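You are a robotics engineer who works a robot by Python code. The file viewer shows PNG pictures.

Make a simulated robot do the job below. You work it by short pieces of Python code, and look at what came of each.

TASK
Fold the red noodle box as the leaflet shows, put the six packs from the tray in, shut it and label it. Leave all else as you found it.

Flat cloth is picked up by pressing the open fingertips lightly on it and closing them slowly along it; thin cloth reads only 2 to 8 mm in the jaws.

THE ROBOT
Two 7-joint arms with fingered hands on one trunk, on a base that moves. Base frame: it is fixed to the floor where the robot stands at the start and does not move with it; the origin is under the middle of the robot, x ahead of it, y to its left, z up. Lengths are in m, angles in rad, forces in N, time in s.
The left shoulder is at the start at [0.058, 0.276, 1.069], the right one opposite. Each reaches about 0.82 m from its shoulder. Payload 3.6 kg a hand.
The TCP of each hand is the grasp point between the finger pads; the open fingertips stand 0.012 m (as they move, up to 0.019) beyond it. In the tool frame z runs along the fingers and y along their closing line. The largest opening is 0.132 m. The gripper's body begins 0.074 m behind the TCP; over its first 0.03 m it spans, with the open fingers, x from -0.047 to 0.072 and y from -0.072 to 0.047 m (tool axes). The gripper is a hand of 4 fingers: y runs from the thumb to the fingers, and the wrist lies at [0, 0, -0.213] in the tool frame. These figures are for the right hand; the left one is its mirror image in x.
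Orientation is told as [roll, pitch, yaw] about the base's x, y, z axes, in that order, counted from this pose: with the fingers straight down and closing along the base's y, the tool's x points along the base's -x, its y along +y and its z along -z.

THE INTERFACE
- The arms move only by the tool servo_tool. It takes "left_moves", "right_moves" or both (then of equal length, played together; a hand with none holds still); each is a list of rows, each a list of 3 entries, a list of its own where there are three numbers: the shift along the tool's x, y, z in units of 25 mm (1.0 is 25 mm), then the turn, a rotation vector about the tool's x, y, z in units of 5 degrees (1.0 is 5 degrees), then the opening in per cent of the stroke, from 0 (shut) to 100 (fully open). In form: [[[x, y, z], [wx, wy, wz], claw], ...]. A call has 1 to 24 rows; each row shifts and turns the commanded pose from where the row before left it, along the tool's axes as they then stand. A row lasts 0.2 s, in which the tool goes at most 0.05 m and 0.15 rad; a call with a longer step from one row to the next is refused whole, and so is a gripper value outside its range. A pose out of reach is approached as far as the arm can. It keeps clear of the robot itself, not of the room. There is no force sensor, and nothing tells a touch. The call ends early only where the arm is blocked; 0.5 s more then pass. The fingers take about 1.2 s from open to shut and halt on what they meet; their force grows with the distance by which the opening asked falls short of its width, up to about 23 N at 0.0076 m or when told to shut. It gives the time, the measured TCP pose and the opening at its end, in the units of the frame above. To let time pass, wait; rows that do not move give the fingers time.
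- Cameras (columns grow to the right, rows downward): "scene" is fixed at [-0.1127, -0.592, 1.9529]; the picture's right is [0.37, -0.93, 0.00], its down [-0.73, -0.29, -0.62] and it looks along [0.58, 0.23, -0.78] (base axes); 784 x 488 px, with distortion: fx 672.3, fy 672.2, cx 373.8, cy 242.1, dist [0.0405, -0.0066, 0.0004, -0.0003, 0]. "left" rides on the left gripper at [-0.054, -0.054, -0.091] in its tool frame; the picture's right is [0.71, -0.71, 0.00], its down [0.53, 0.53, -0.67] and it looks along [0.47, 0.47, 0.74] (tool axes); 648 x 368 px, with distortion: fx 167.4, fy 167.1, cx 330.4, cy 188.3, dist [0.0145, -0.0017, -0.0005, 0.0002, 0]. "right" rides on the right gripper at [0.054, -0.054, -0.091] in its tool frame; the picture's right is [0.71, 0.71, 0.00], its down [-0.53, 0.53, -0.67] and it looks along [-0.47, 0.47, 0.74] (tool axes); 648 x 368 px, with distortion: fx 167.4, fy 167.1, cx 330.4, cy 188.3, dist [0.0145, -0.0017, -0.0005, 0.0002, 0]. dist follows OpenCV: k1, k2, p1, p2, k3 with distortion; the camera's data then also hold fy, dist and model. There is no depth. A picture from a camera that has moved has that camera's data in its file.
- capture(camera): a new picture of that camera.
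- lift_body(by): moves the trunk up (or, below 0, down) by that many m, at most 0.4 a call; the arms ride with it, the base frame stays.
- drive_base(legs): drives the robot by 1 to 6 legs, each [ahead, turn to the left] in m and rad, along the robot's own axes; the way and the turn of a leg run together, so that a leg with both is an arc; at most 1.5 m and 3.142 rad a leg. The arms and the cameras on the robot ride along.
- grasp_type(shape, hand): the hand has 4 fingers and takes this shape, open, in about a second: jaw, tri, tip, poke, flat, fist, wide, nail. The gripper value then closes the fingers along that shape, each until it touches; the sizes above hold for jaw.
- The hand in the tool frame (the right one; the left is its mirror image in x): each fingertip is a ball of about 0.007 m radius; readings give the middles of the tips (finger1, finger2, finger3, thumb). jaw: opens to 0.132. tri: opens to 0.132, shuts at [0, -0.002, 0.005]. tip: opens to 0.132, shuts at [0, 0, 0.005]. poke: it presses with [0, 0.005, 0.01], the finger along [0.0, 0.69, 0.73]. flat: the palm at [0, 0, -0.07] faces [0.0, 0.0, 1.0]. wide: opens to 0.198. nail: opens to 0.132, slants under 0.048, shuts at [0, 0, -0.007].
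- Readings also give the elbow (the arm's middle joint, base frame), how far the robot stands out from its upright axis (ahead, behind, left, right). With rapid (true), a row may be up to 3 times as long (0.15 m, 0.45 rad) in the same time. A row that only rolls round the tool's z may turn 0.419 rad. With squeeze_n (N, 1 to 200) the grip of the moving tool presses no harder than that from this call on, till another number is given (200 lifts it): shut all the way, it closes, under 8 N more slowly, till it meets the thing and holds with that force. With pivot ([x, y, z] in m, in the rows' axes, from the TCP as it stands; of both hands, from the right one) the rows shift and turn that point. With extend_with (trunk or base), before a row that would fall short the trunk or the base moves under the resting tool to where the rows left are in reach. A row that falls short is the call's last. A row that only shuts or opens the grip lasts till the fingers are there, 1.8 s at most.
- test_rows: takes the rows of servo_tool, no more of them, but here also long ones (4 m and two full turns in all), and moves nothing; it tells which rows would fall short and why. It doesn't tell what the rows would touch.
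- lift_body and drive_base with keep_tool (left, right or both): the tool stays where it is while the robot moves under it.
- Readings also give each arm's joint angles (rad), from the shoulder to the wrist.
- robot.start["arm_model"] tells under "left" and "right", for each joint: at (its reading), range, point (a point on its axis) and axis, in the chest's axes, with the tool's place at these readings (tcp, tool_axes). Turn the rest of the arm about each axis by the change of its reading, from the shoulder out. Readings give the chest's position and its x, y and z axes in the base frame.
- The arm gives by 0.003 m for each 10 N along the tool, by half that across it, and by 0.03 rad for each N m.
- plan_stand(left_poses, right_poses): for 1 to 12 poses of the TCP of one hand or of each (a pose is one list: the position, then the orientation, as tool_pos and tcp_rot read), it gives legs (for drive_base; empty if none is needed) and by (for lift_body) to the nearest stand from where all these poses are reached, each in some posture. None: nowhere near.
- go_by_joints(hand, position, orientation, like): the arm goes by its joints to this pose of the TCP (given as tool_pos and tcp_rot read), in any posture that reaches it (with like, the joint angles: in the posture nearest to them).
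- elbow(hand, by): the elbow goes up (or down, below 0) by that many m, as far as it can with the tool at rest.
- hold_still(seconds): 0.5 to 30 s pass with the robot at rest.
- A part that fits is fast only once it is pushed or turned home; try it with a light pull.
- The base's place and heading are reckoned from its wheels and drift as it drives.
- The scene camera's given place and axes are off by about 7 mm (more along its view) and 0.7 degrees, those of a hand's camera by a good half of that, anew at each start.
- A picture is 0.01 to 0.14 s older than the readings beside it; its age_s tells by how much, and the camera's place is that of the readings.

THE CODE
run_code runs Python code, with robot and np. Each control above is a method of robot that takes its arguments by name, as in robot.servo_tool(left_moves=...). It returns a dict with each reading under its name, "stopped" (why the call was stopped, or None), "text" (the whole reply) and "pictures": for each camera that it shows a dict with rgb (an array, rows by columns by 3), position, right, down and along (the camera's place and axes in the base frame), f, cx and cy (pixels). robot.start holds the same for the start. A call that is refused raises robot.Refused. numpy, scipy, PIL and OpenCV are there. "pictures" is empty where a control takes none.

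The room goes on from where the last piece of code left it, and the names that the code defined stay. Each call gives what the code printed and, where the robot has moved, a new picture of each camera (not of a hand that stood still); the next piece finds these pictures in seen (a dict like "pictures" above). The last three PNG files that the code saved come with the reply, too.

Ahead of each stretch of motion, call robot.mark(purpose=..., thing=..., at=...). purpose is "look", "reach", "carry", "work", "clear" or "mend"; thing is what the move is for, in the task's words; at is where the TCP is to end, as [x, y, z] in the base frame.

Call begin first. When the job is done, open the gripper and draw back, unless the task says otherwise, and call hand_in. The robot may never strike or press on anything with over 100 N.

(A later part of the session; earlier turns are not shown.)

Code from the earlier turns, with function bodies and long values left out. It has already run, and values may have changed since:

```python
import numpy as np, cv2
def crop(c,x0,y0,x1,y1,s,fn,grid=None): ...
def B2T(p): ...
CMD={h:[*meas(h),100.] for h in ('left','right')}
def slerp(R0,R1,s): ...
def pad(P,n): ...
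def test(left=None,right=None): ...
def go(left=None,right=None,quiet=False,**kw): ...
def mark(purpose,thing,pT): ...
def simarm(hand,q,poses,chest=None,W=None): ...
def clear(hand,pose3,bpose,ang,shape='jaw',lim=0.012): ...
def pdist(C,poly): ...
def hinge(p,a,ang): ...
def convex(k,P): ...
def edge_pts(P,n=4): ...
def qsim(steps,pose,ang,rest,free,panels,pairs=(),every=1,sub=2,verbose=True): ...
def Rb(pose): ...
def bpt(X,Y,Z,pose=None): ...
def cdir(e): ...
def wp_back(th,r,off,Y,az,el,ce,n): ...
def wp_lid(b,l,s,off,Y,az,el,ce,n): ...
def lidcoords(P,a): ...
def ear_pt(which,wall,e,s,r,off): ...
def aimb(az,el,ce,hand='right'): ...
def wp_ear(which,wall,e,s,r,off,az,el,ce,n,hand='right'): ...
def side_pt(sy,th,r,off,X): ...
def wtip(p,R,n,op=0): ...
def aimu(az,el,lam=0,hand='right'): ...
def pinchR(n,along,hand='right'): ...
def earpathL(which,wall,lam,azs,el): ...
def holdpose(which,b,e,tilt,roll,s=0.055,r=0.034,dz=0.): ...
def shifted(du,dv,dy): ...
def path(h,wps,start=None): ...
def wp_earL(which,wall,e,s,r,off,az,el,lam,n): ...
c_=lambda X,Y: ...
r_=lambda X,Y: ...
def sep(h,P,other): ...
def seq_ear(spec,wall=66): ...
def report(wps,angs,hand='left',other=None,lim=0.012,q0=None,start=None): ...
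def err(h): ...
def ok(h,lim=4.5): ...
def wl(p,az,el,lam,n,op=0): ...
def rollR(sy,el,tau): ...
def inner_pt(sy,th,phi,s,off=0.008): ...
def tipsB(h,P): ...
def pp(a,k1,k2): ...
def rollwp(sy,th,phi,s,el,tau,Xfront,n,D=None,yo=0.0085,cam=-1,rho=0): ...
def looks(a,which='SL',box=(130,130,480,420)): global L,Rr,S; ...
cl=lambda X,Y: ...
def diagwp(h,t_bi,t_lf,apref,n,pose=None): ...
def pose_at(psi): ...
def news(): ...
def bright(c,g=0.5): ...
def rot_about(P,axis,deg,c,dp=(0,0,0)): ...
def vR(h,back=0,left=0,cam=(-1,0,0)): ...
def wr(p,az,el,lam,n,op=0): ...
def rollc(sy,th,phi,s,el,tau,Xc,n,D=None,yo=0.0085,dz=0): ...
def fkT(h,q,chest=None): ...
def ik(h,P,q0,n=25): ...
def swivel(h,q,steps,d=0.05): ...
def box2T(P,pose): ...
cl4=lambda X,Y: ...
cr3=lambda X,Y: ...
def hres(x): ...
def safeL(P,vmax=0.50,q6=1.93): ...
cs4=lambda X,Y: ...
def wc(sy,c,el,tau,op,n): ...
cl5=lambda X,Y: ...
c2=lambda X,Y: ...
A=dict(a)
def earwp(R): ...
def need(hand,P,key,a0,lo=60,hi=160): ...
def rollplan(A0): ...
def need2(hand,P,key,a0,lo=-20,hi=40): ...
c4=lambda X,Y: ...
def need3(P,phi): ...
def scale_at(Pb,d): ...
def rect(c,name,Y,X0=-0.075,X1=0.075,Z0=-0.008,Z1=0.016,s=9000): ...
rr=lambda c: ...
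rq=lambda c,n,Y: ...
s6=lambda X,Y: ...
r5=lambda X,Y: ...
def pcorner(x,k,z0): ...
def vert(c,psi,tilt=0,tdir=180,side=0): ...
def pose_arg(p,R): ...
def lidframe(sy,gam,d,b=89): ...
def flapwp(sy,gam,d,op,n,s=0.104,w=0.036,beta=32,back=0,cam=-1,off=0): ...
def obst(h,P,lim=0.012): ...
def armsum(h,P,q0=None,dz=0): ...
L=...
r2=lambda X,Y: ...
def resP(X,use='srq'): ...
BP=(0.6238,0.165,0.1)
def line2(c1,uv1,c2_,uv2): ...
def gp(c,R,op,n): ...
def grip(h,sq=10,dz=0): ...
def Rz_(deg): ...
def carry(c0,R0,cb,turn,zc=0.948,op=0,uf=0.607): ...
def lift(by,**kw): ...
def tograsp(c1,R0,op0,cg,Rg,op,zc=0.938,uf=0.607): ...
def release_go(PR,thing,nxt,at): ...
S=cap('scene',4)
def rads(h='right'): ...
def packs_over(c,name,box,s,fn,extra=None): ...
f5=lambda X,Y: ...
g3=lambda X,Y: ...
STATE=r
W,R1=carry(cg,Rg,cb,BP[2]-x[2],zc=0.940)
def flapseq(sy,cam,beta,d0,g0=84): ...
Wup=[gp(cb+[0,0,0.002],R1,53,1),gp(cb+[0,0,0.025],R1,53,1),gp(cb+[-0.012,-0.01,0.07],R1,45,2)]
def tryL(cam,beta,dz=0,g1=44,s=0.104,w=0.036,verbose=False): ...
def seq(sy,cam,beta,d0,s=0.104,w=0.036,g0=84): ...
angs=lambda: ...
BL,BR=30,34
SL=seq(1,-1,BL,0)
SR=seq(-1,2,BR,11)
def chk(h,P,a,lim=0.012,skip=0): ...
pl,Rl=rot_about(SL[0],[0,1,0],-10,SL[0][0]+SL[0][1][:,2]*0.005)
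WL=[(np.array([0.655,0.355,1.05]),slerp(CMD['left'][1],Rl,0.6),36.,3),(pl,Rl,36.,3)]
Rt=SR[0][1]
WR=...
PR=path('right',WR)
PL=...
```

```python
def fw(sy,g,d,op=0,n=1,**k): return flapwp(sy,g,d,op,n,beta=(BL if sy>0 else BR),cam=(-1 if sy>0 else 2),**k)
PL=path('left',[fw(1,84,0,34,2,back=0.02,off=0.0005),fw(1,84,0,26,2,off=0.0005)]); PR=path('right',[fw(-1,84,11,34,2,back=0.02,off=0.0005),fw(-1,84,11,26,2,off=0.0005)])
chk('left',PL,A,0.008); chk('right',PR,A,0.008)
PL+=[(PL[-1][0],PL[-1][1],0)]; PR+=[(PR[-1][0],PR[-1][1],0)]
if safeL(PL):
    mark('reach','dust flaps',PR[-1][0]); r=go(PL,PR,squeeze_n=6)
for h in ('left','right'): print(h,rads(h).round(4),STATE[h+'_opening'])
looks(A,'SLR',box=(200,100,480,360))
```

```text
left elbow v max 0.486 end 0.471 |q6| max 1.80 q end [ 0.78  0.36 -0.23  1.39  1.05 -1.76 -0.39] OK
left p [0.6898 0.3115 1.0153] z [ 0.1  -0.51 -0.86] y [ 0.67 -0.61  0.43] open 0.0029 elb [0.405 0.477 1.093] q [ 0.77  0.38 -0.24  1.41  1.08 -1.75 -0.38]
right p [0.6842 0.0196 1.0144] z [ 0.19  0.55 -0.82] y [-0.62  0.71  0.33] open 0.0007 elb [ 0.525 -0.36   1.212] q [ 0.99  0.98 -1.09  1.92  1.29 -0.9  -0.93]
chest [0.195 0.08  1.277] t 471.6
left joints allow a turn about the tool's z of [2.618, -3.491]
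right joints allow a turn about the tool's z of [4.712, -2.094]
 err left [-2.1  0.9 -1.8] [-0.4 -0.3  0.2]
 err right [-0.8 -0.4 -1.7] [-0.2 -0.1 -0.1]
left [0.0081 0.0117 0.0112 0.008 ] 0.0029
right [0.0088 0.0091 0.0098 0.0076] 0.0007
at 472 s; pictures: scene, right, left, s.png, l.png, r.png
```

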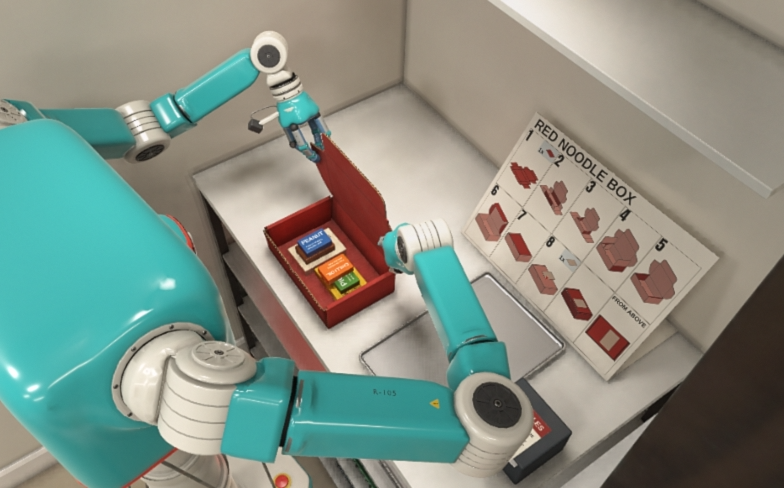

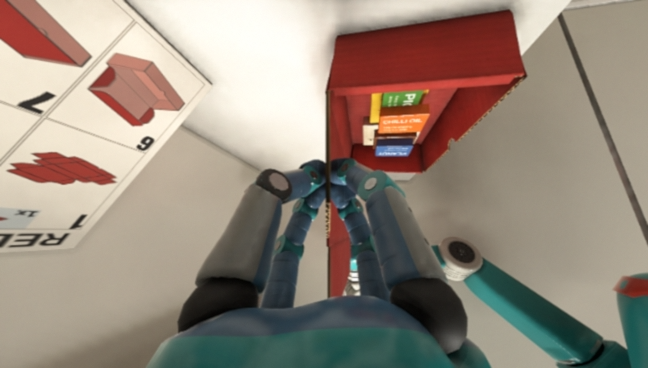

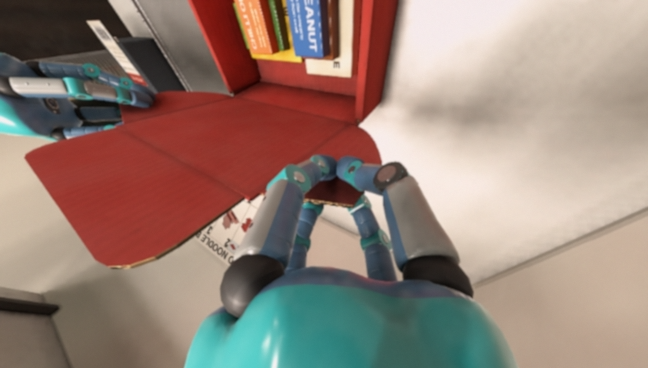

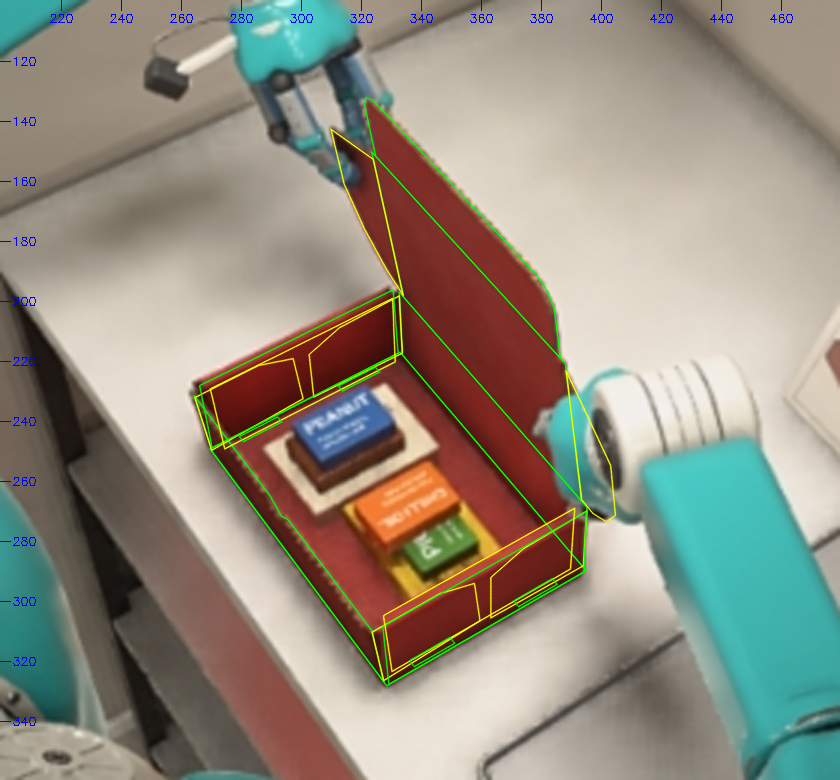

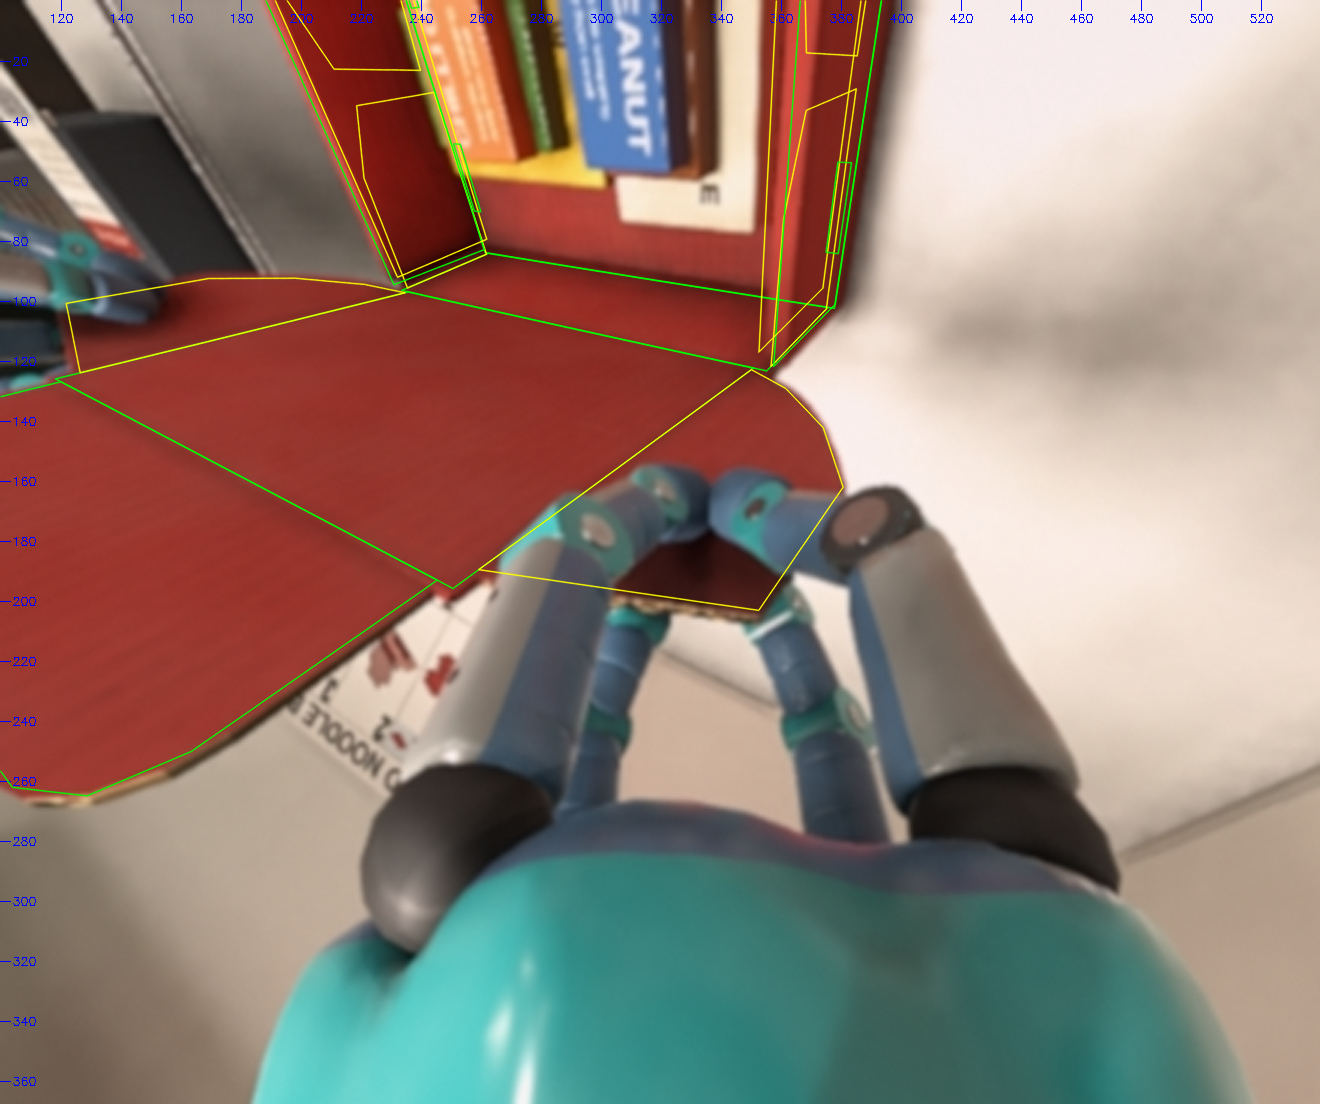

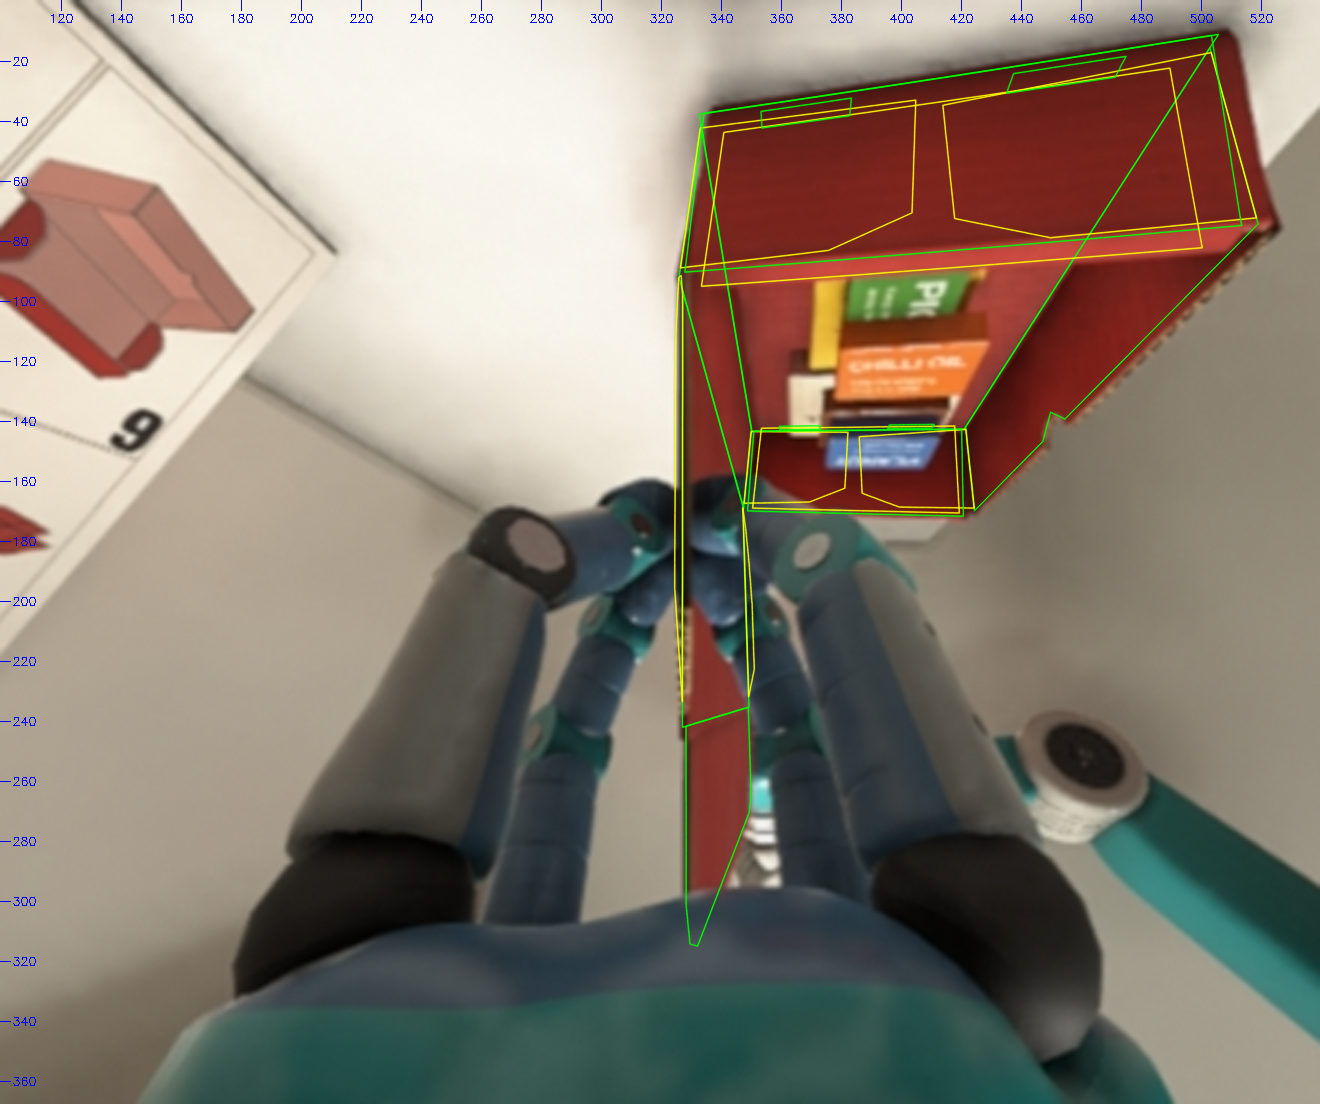

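```python
ts=np.linspace(0,1,14)[1:]
gs=84-4*ts**2
PL=path('left',[fw(1,g,96*t,off=0.0005) for g,t in zip(gs,ts)]+[fw(1,73,96,off=0.0005)])
PR=path('right',[fw(-1,g,11+85*t,off=0.0005) for g,t in zip(gs,ts)]+[fw(-1,73,96,off=0.0005)])
print(len(PL),len(PR),min(sep('right',a,b) for a,b in zip(PR,PL))); armsum('right',PR)
if safeL(PL) and len(PL)==len(PR):
    mark('work','dust flaps',PR[-1][0]); r=go(PL,PR)
A.update(l=18,dL=96,dR=96)
for h in ('left','right'): print(h,rads(h).round(4),STATE[h+'_opening'])
looks(A,'SLR',box=(200,100,480,360))
```

```text
14 14 0.05
right 14 q min [ 0.82  0.36 -1.2   1.97 -0.01 -1.96 -0.73] max [ 0.97  0.98 -1.05  2.18  1.16 -0.91  0.82] elbow v -0.362 -0.206 cab 0.143 end [ 0.82  0.36 -1.2   2.04 -0.01 -1.96  0.82] [ 0.51 -0.21  1.08]
left elbow v max 0.477 end 0.366 |q6| max 1.72 q end [ 0.24  0.02 -0.49  2.11 -0.24 -1.55  1.25] OK
left p [0.6344 0.2693 1.0017] z [ 0.73  0.05 -0.68] y [0.41 0.77 0.49] open 0.0029 elb [0.268 0.363 0.981] q [ 0.23  0.01 -0.48  2.12 -0.24 -1.55  1.24]
right p [0.6343 0.0618 1.0026] z [ 0.78 -0.06 -0.63] y [0.51 0.64 0.57] open 0.0023 elb [ 0.511 -0.211  1.083] q [ 0.82  0.36 -1.2   2.05 -0.02 -1.96  0.82]
chest [0.194 0.081 1.278] t 474.9
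left joints allow a turn about the tool's z of [6.283, -0.349]
right joints allow a turn about the tool's z of [2.618, -4.712]
 err left [-0.1  0.8  0. ] [-0.4 -0.2  0. ]
 err right [-0.3  0.2  1.2] [ 0.1 -0.1 -0.1]
left [0.0085 0.0093 0.0094 0.0072] 0.0029
right [0.0088 0.0091 0.0076 0.0091] 0.0023
at 475 s; pictures: scene, right, left, s.png, l.png, r.png
```

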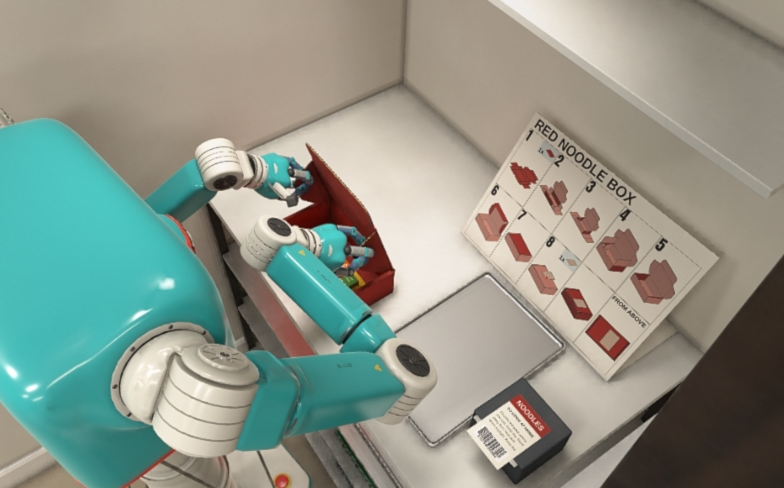

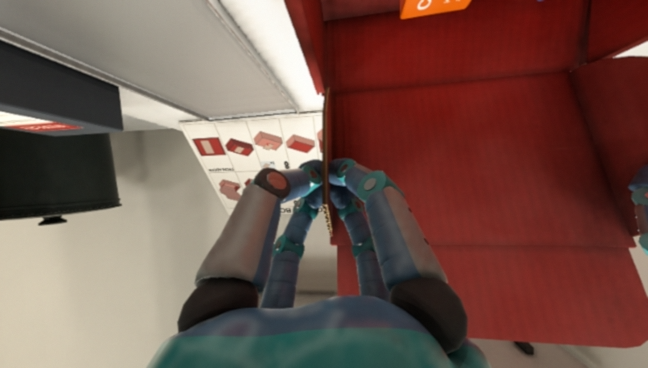

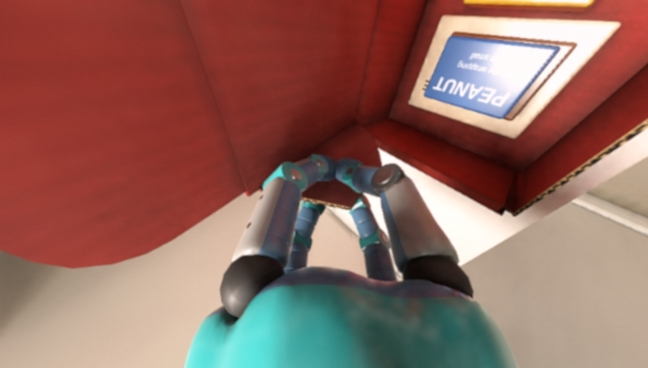

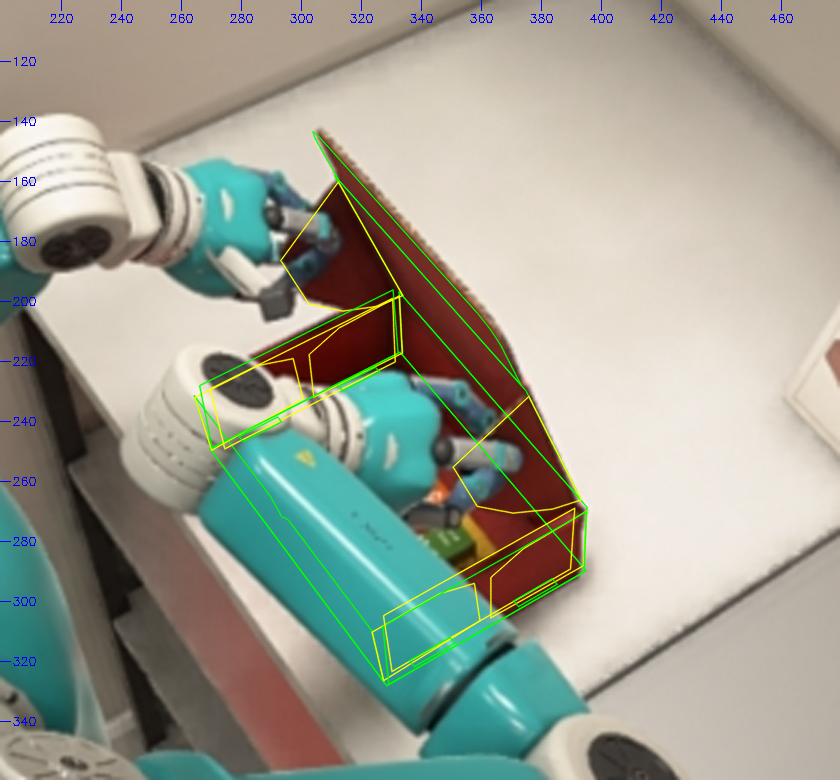

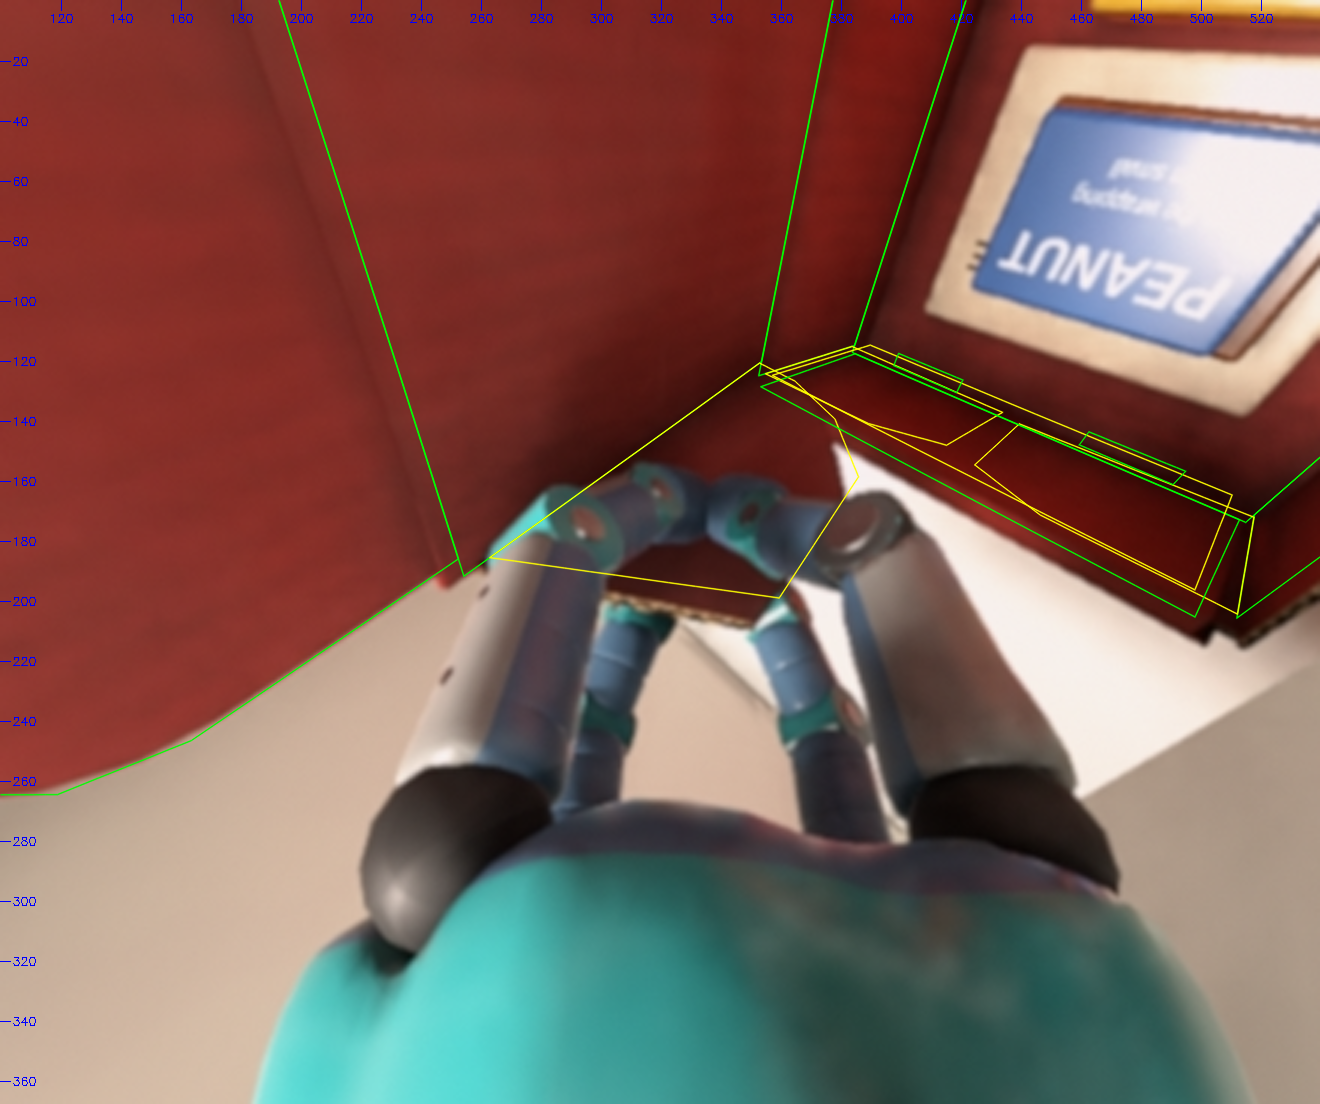

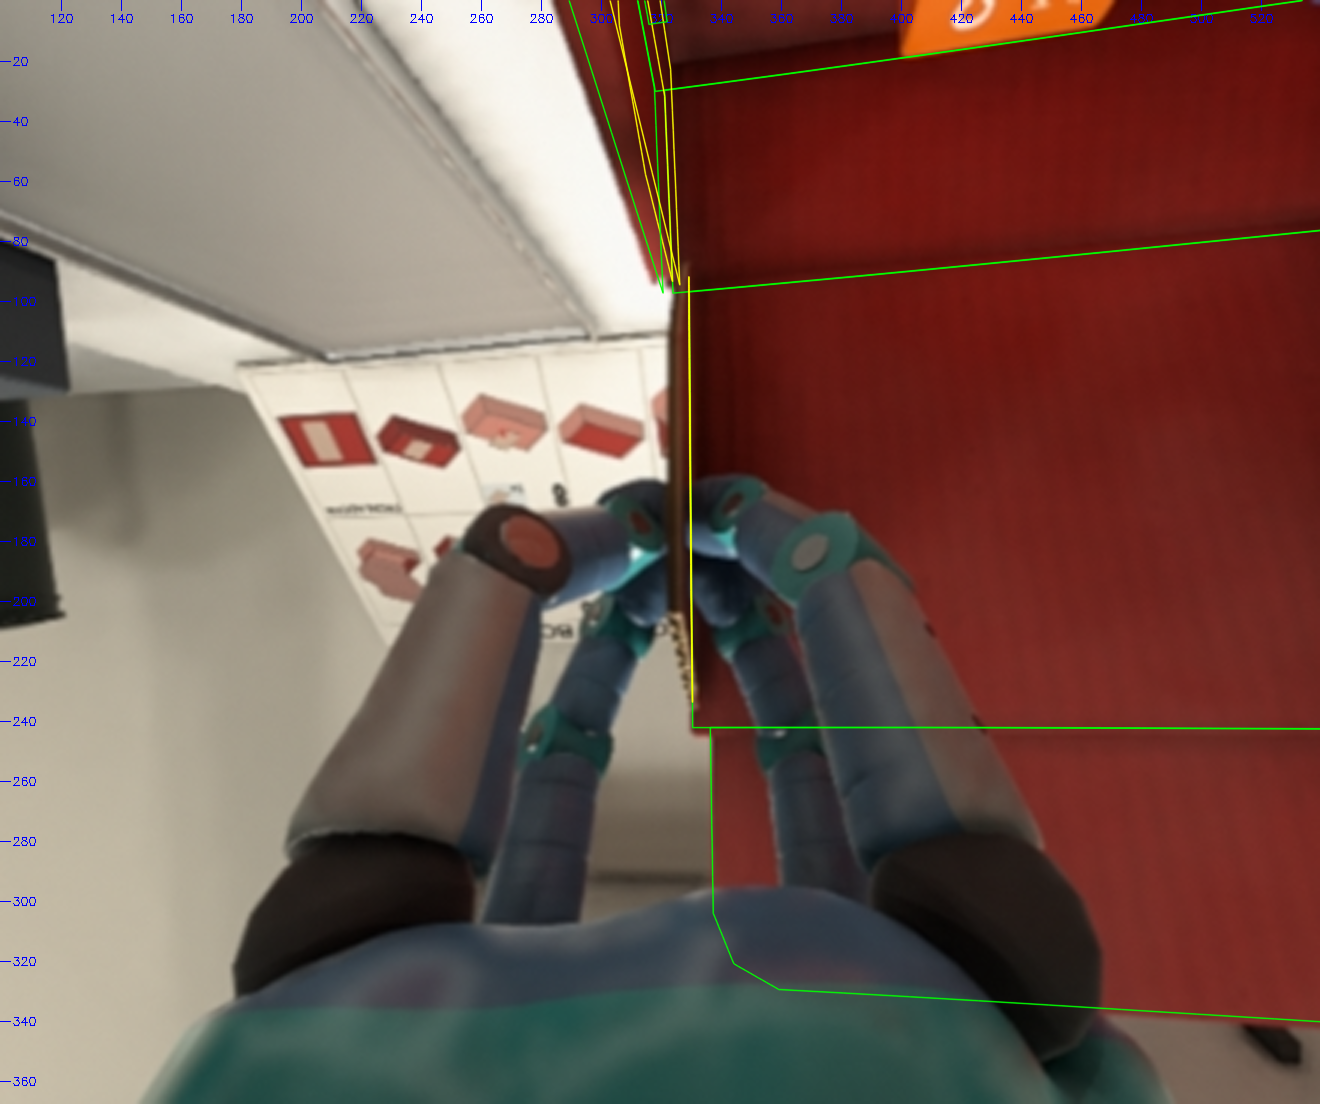

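```python
GD=[(68,99),(62,99),(56,98),(51,96),(46,95)]
PL=path('left',[fw(1,g,d,off=0.0005) for g,d in GD]); PR=path('right',[fw(-1,g,d,off=0.0005) for g,d in GD])
print(len(PL),len(PR),min(sep('right',a,b) for a,b in zip(PR,PL))); armsum('right',PR)
for h,P in (('left',PL),('right',PR)):
    for p,(g,d) in zip(P,GD): print(h,g,{k:v for k,v in clear(h,p,BP,dict(A,l=91-g,dL=d,dR=d),lim=0.012).items() if k[0]!='d'})
test(PL,PR)
if safeL(PL) and len(PL)==len(PR):
    mark('work','lid',PR[-1][0]); r=go(PL,PR)
A.update(l=45,dL=94,dR=94)
for h in ('left','right'): print(h,rads(h).round(4),STATE[h+'_opening'])
looks(A,'SLR',box=(200,100,480,360))
```

```text
5 5 0.042
right 5 q min [ 0.77  0.3  -1.64  1.87 -0.58 -1.99  0.9 ] max [ 0.8   0.33 -1.27  2.02 -0.14 -1.98  1.07] elbow v -0.2 -0.196 cab 0.305 end [ 0.77  0.3  -1.64  1.87 -0.58 -1.99  1.07] [ 0.49 -0.2   1.06]
left 68 {}
left 62 {}
left 56 {}
left 51 {}
left 46 {}
right 68 {}
right 62 {}
right 56 {}
right 51 {}
right 46 {}
left 5 every row is in reach
left 
right 5 every row is in reach
right 
left elbow v max 0.390 end 0.390 |q6| max 1.43 q end [-0.14  0.16 -0.65  2.05 -0.73 -0.76  1.62] OK
left p [0.5982 0.271  0.9593] z [ 0.96  0.05 -0.28] y [0.15 0.76 0.63] open 0.0029 elb [0.14  0.393 0.97 ] q [-0.14  0.16 -0.65  2.06 -0.73 -0.77  1.63]
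right p [0.5967 0.0608 0.9607] z [ 0.98 -0.04 -0.21] y [0.19 0.65 0.73] open 0.0024 elb [ 0.458 -0.208  1.035] q [ 0.64  0.3  -1.52  1.88 -0.73 -1.91  0.94]
chest [0.194 0.08  1.278] t 476.7
left joints allow a turn about the tool's z of [6.283, -1.047]
right joints allow a turn about the tool's z of [2.443, -4.014]
 err left [-1.7  1.9 -1.2] [-0.2 -0.1  0.1]
 err right [-3.5 -0.1  0.5] [ 0.1 -0.1  0.1]
left [0.0085 0.0102 0.0085 0.0072] 0.0029
right [0.0088 0.0091 0.0076 0.0084] 0.0024
at 477 s; pictures: scene, right, left, s.png, l.png, r.png
```

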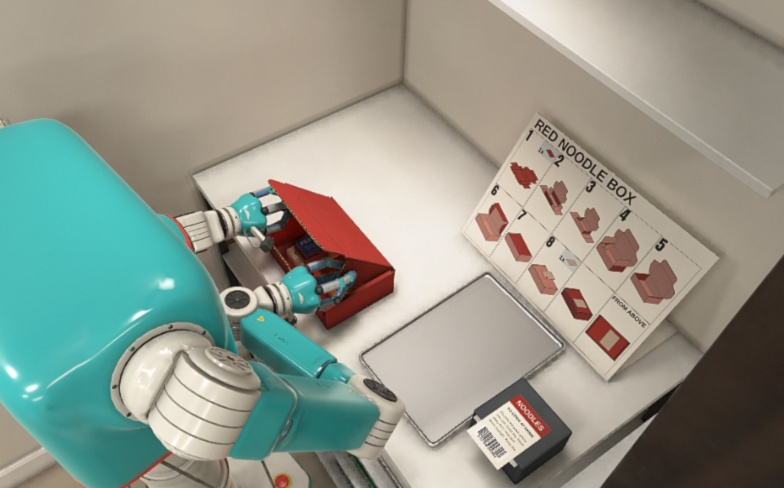

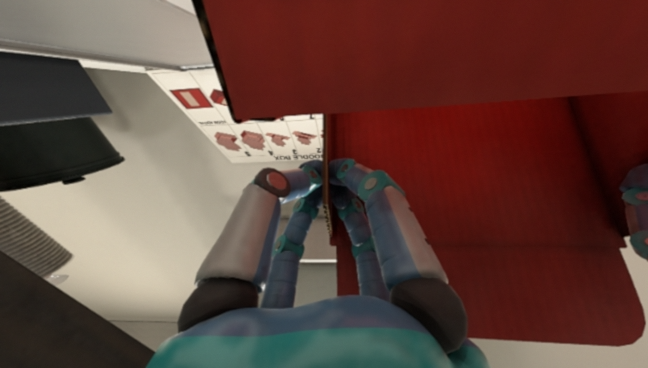

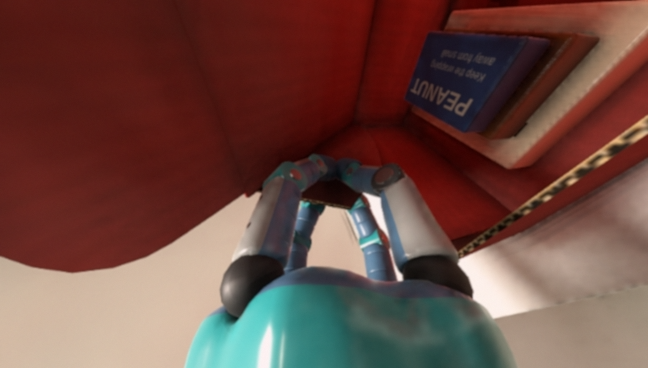

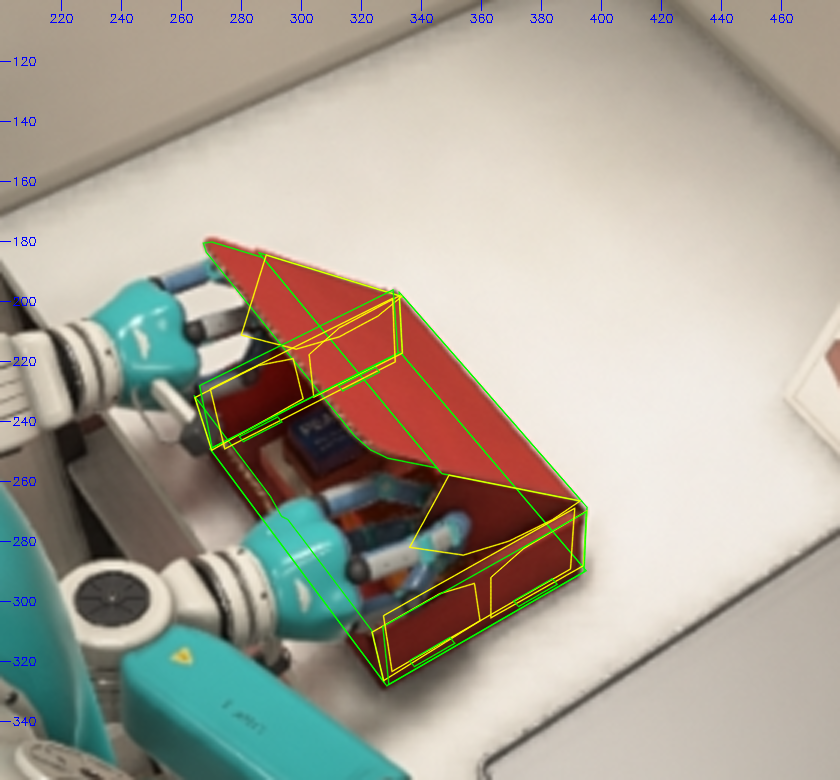

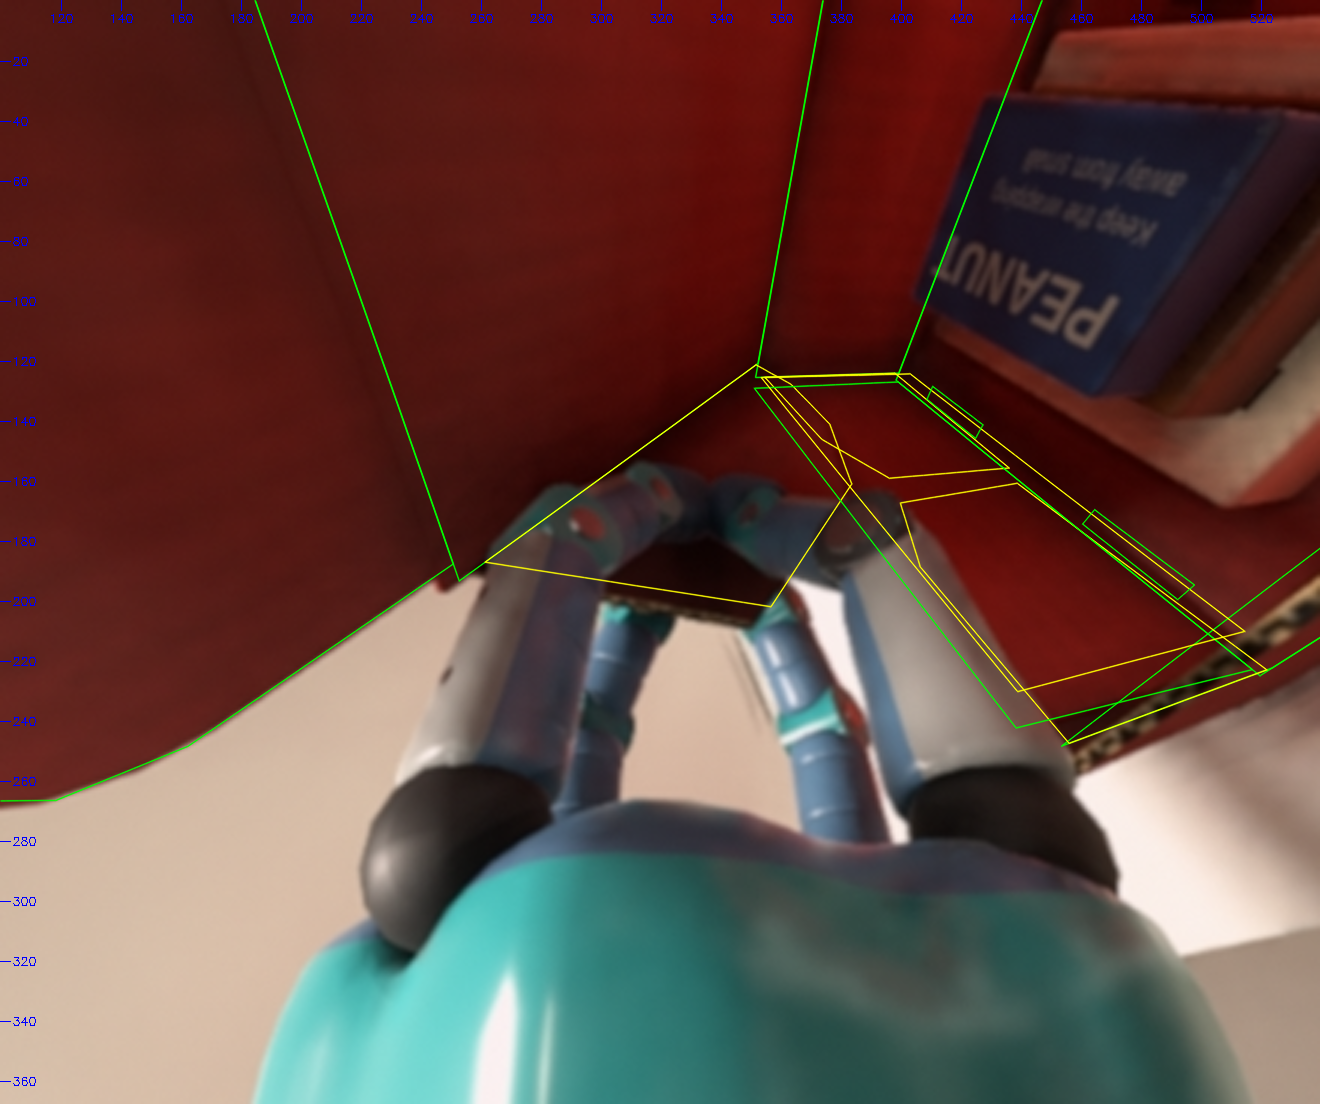

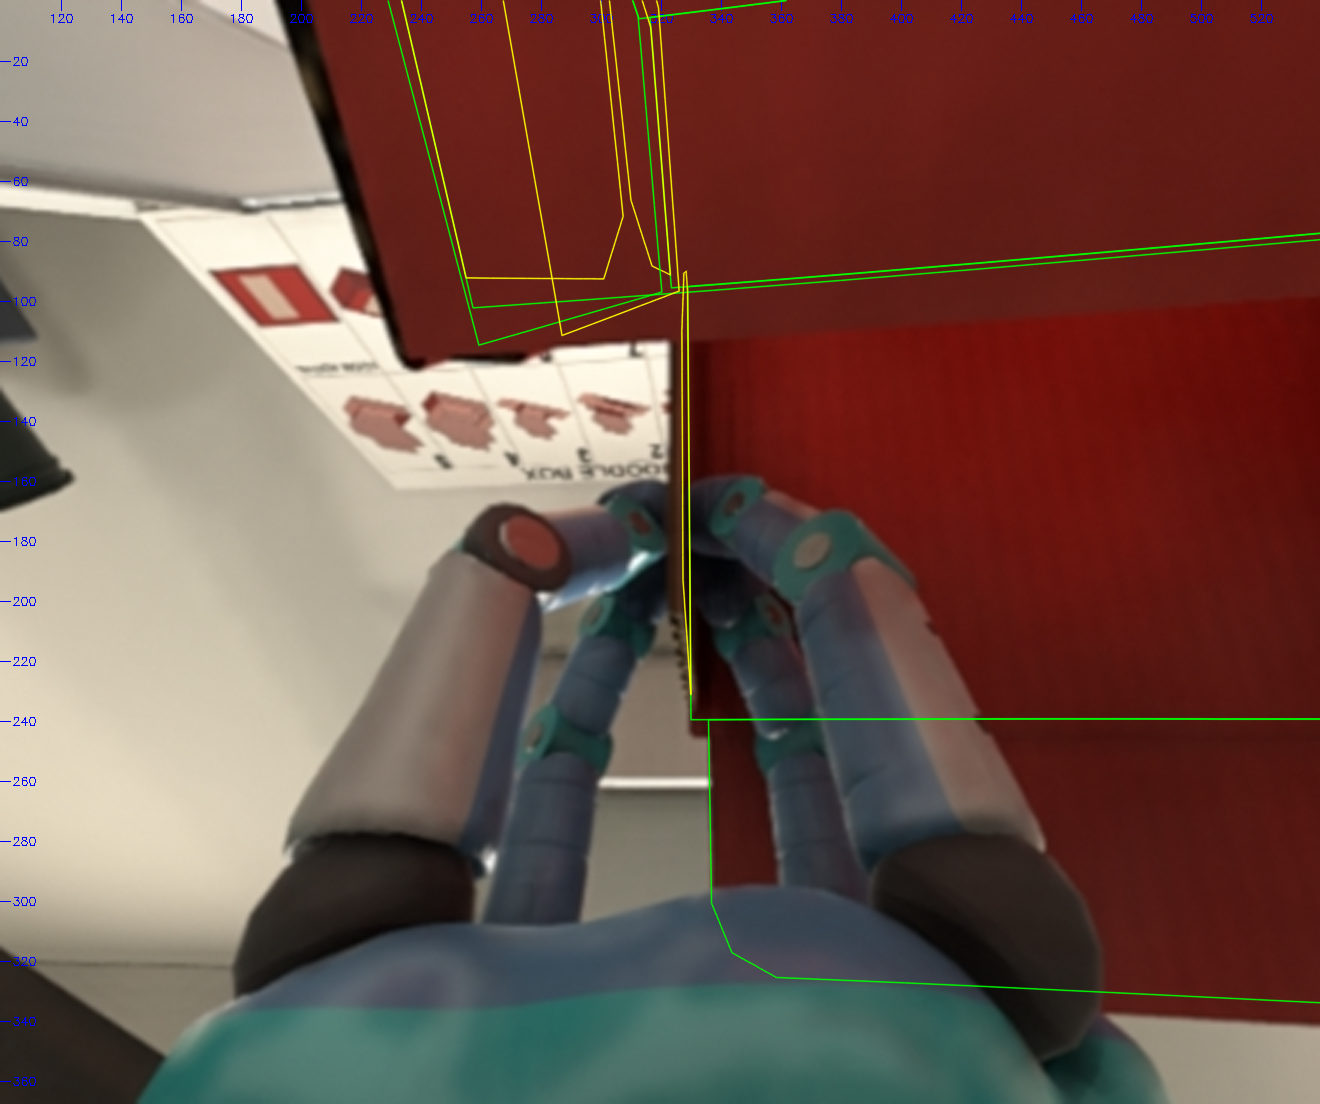

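```python
crop(bright(S,0.7),320,235,410,335,9,'a.png',10); crop(bright(L,0.55),300,90,480,270,5,'b.png',20)
def lidpts(g,t,b=89):
    H,es,_,_=lidframe(1,g,90,b); C=H+0.148*es; a=np.radians(g-t); gg=np.radians(g)
    return C,es,np.array([np.sin(gg),0,np.cos(gg)]),np.array([-np.cos(a),0,np.sin(a)]),np.array([np.sin(a),0,np.cos(a)])
def handel(el):
    e=np.radians(el); z=np.array([np.cos(e),0,-np.sin(e)]); f=np.array([-np.sin(e),0,-np.cos(e)])  # f: camera side (front/below)
    return pinchR(f,z,'right'),f
def half(op): return (0.007+0.066*op/100)/np.sqrt(2)
def tuckwp(g,t,c,el,op,n=1,Y=-0.02,lift=0):
    C,es,nl,et,nt=lidpts(g,t); R,f=handel(el); p=C+c*et+(0.0085+lift)*nt-f*half(op)+[0,Y,0]
    return (bpt(*p)-R[:,2]*0.005,R,float(op),n)
def lidwp(g,c2,el,op,n=1,Y=-0.02,lift=0):
    C,es,nl,et,nt=lidpts(g,90); R,f=handel(el); p=C-c2*es+(0.0085+lift)*nl+f*half(op)+[0,Y,0]
    return (bpt(*p)-R[:,2]*0.005,R,float(op),n)
G0=47; A.update(l=91-G0,dL=92,dR=91)
p0,R0,_=CMD['right']; Tk=tuckwp(G0,0,0.044,82,45,lift=0.012)
W=[(p0+[0,-0.002,0],R0,24.,1),(bpt(-0.066,-0.109,0.128),handel(17)[0],24.,1),(bpt(-0.085,-0.15,0.15),handel(30)[0],30.,2),(bpt(-0.07,-0.155,0.215),handel(52)[0],40.,2),(bpt(-0.035,-0.10,0.248),handel(70)[0],45.,2),(Tk[0]+[0,0,0.012],Tk[1],45.,2),tuckwp(G0,0,0.044,82,45,lift=0.003)]
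PR=path('right',W); chk('right',PR,A); armsum('right',PR); print([sep('right',a,CMD['left']) for a in PR])
for q,e in simarm('right',STATE['right_joint angles'],PR): print(q.round(2),e.round(3))
test(None,PR)
```

```text
right 0 {'dR': 'f2 7'}
   right 8 {'t': 'f1 -3'}
   right 9 {'t': 'f1 7'}
   right 12 {'t': 'f4 3'}
right 13 q min [ 0.58 -0.11 -1.56  1.61 -0.72 -2.4   0.37] max [ 0.97  0.42 -0.5   2.44  0.45 -1.9   0.94] elbow v -0.251 -0.066 cab 0.257 end [ 0.92 -0.1  -0.53  1.63  0.43 -2.26  0.38] [ 0.49 -0.07  1.1 ]
[0.055, 0.068, 0.09, 0.108, 0.109, 0.115, 0.126, 0.117, 0.112, 0.11, 0.091, 0.086, 0.069]
[ 0.64  0.3  -1.52  1.88 -0.72 -1.9   0.94] [ 0.458 -0.211  1.035]
[ 0.62  0.31 -1.56  2.05 -0.7  -1.98  0.82] [ 0.453 -0.217  1.032]
[ 0.6   0.37 -1.5   2.2  -0.6  -2.02  0.76] [ 0.453 -0.235  1.034]
[ 0.58  0.42 -1.43  2.33 -0.49 -2.07  0.71] [ 0.451 -0.251  1.036]
[ 0.59  0.4  -1.27  2.41 -0.3  -2.13  0.63] [ 0.458 -0.244  1.039]
[ 0.61  0.36 -1.09  2.44 -0.1  -2.21  0.55] [ 0.465 -0.231  1.042]
[ 0.64  0.31 -0.9   2.44  0.09 -2.3   0.49] [ 0.472 -0.213  1.046]
[ 0.69  0.22 -0.78  2.34  0.21 -2.34  0.45] [ 0.48  -0.183  1.053]
[ 0.74  0.14 -0.68  2.21  0.31 -2.38  0.42] [ 0.488 -0.155  1.063]
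[ 0.81  0.07 -0.59  2.08  0.38 -2.4   0.39] [ 0.496 -0.13   1.077]
[ 0.88 -0.02 -0.55  1.86  0.41 -2.35  0.39] [ 0.499 -0.097  1.092]
[ 0.97 -0.11 -0.5   1.61  0.45 -2.28  0.37] [ 0.501 -0.066  1.114]
[ 0.92 -0.1  -0.53  1.63  0.43 -2.26  0.38] [ 0.494 -0.07   1.102]
right 13 right hand would fall short: row 4, 7, 8, 9, 10, 11, 12 (row 4: the arm would meet the robot's body; short by 0.009 m and 0.035 rad; another posture of the arm reaches the last pose; with extend_with the robot looks for a place from which the rows are in reach)
right
at 477 s; pictures: scene, a.png, b.png
```

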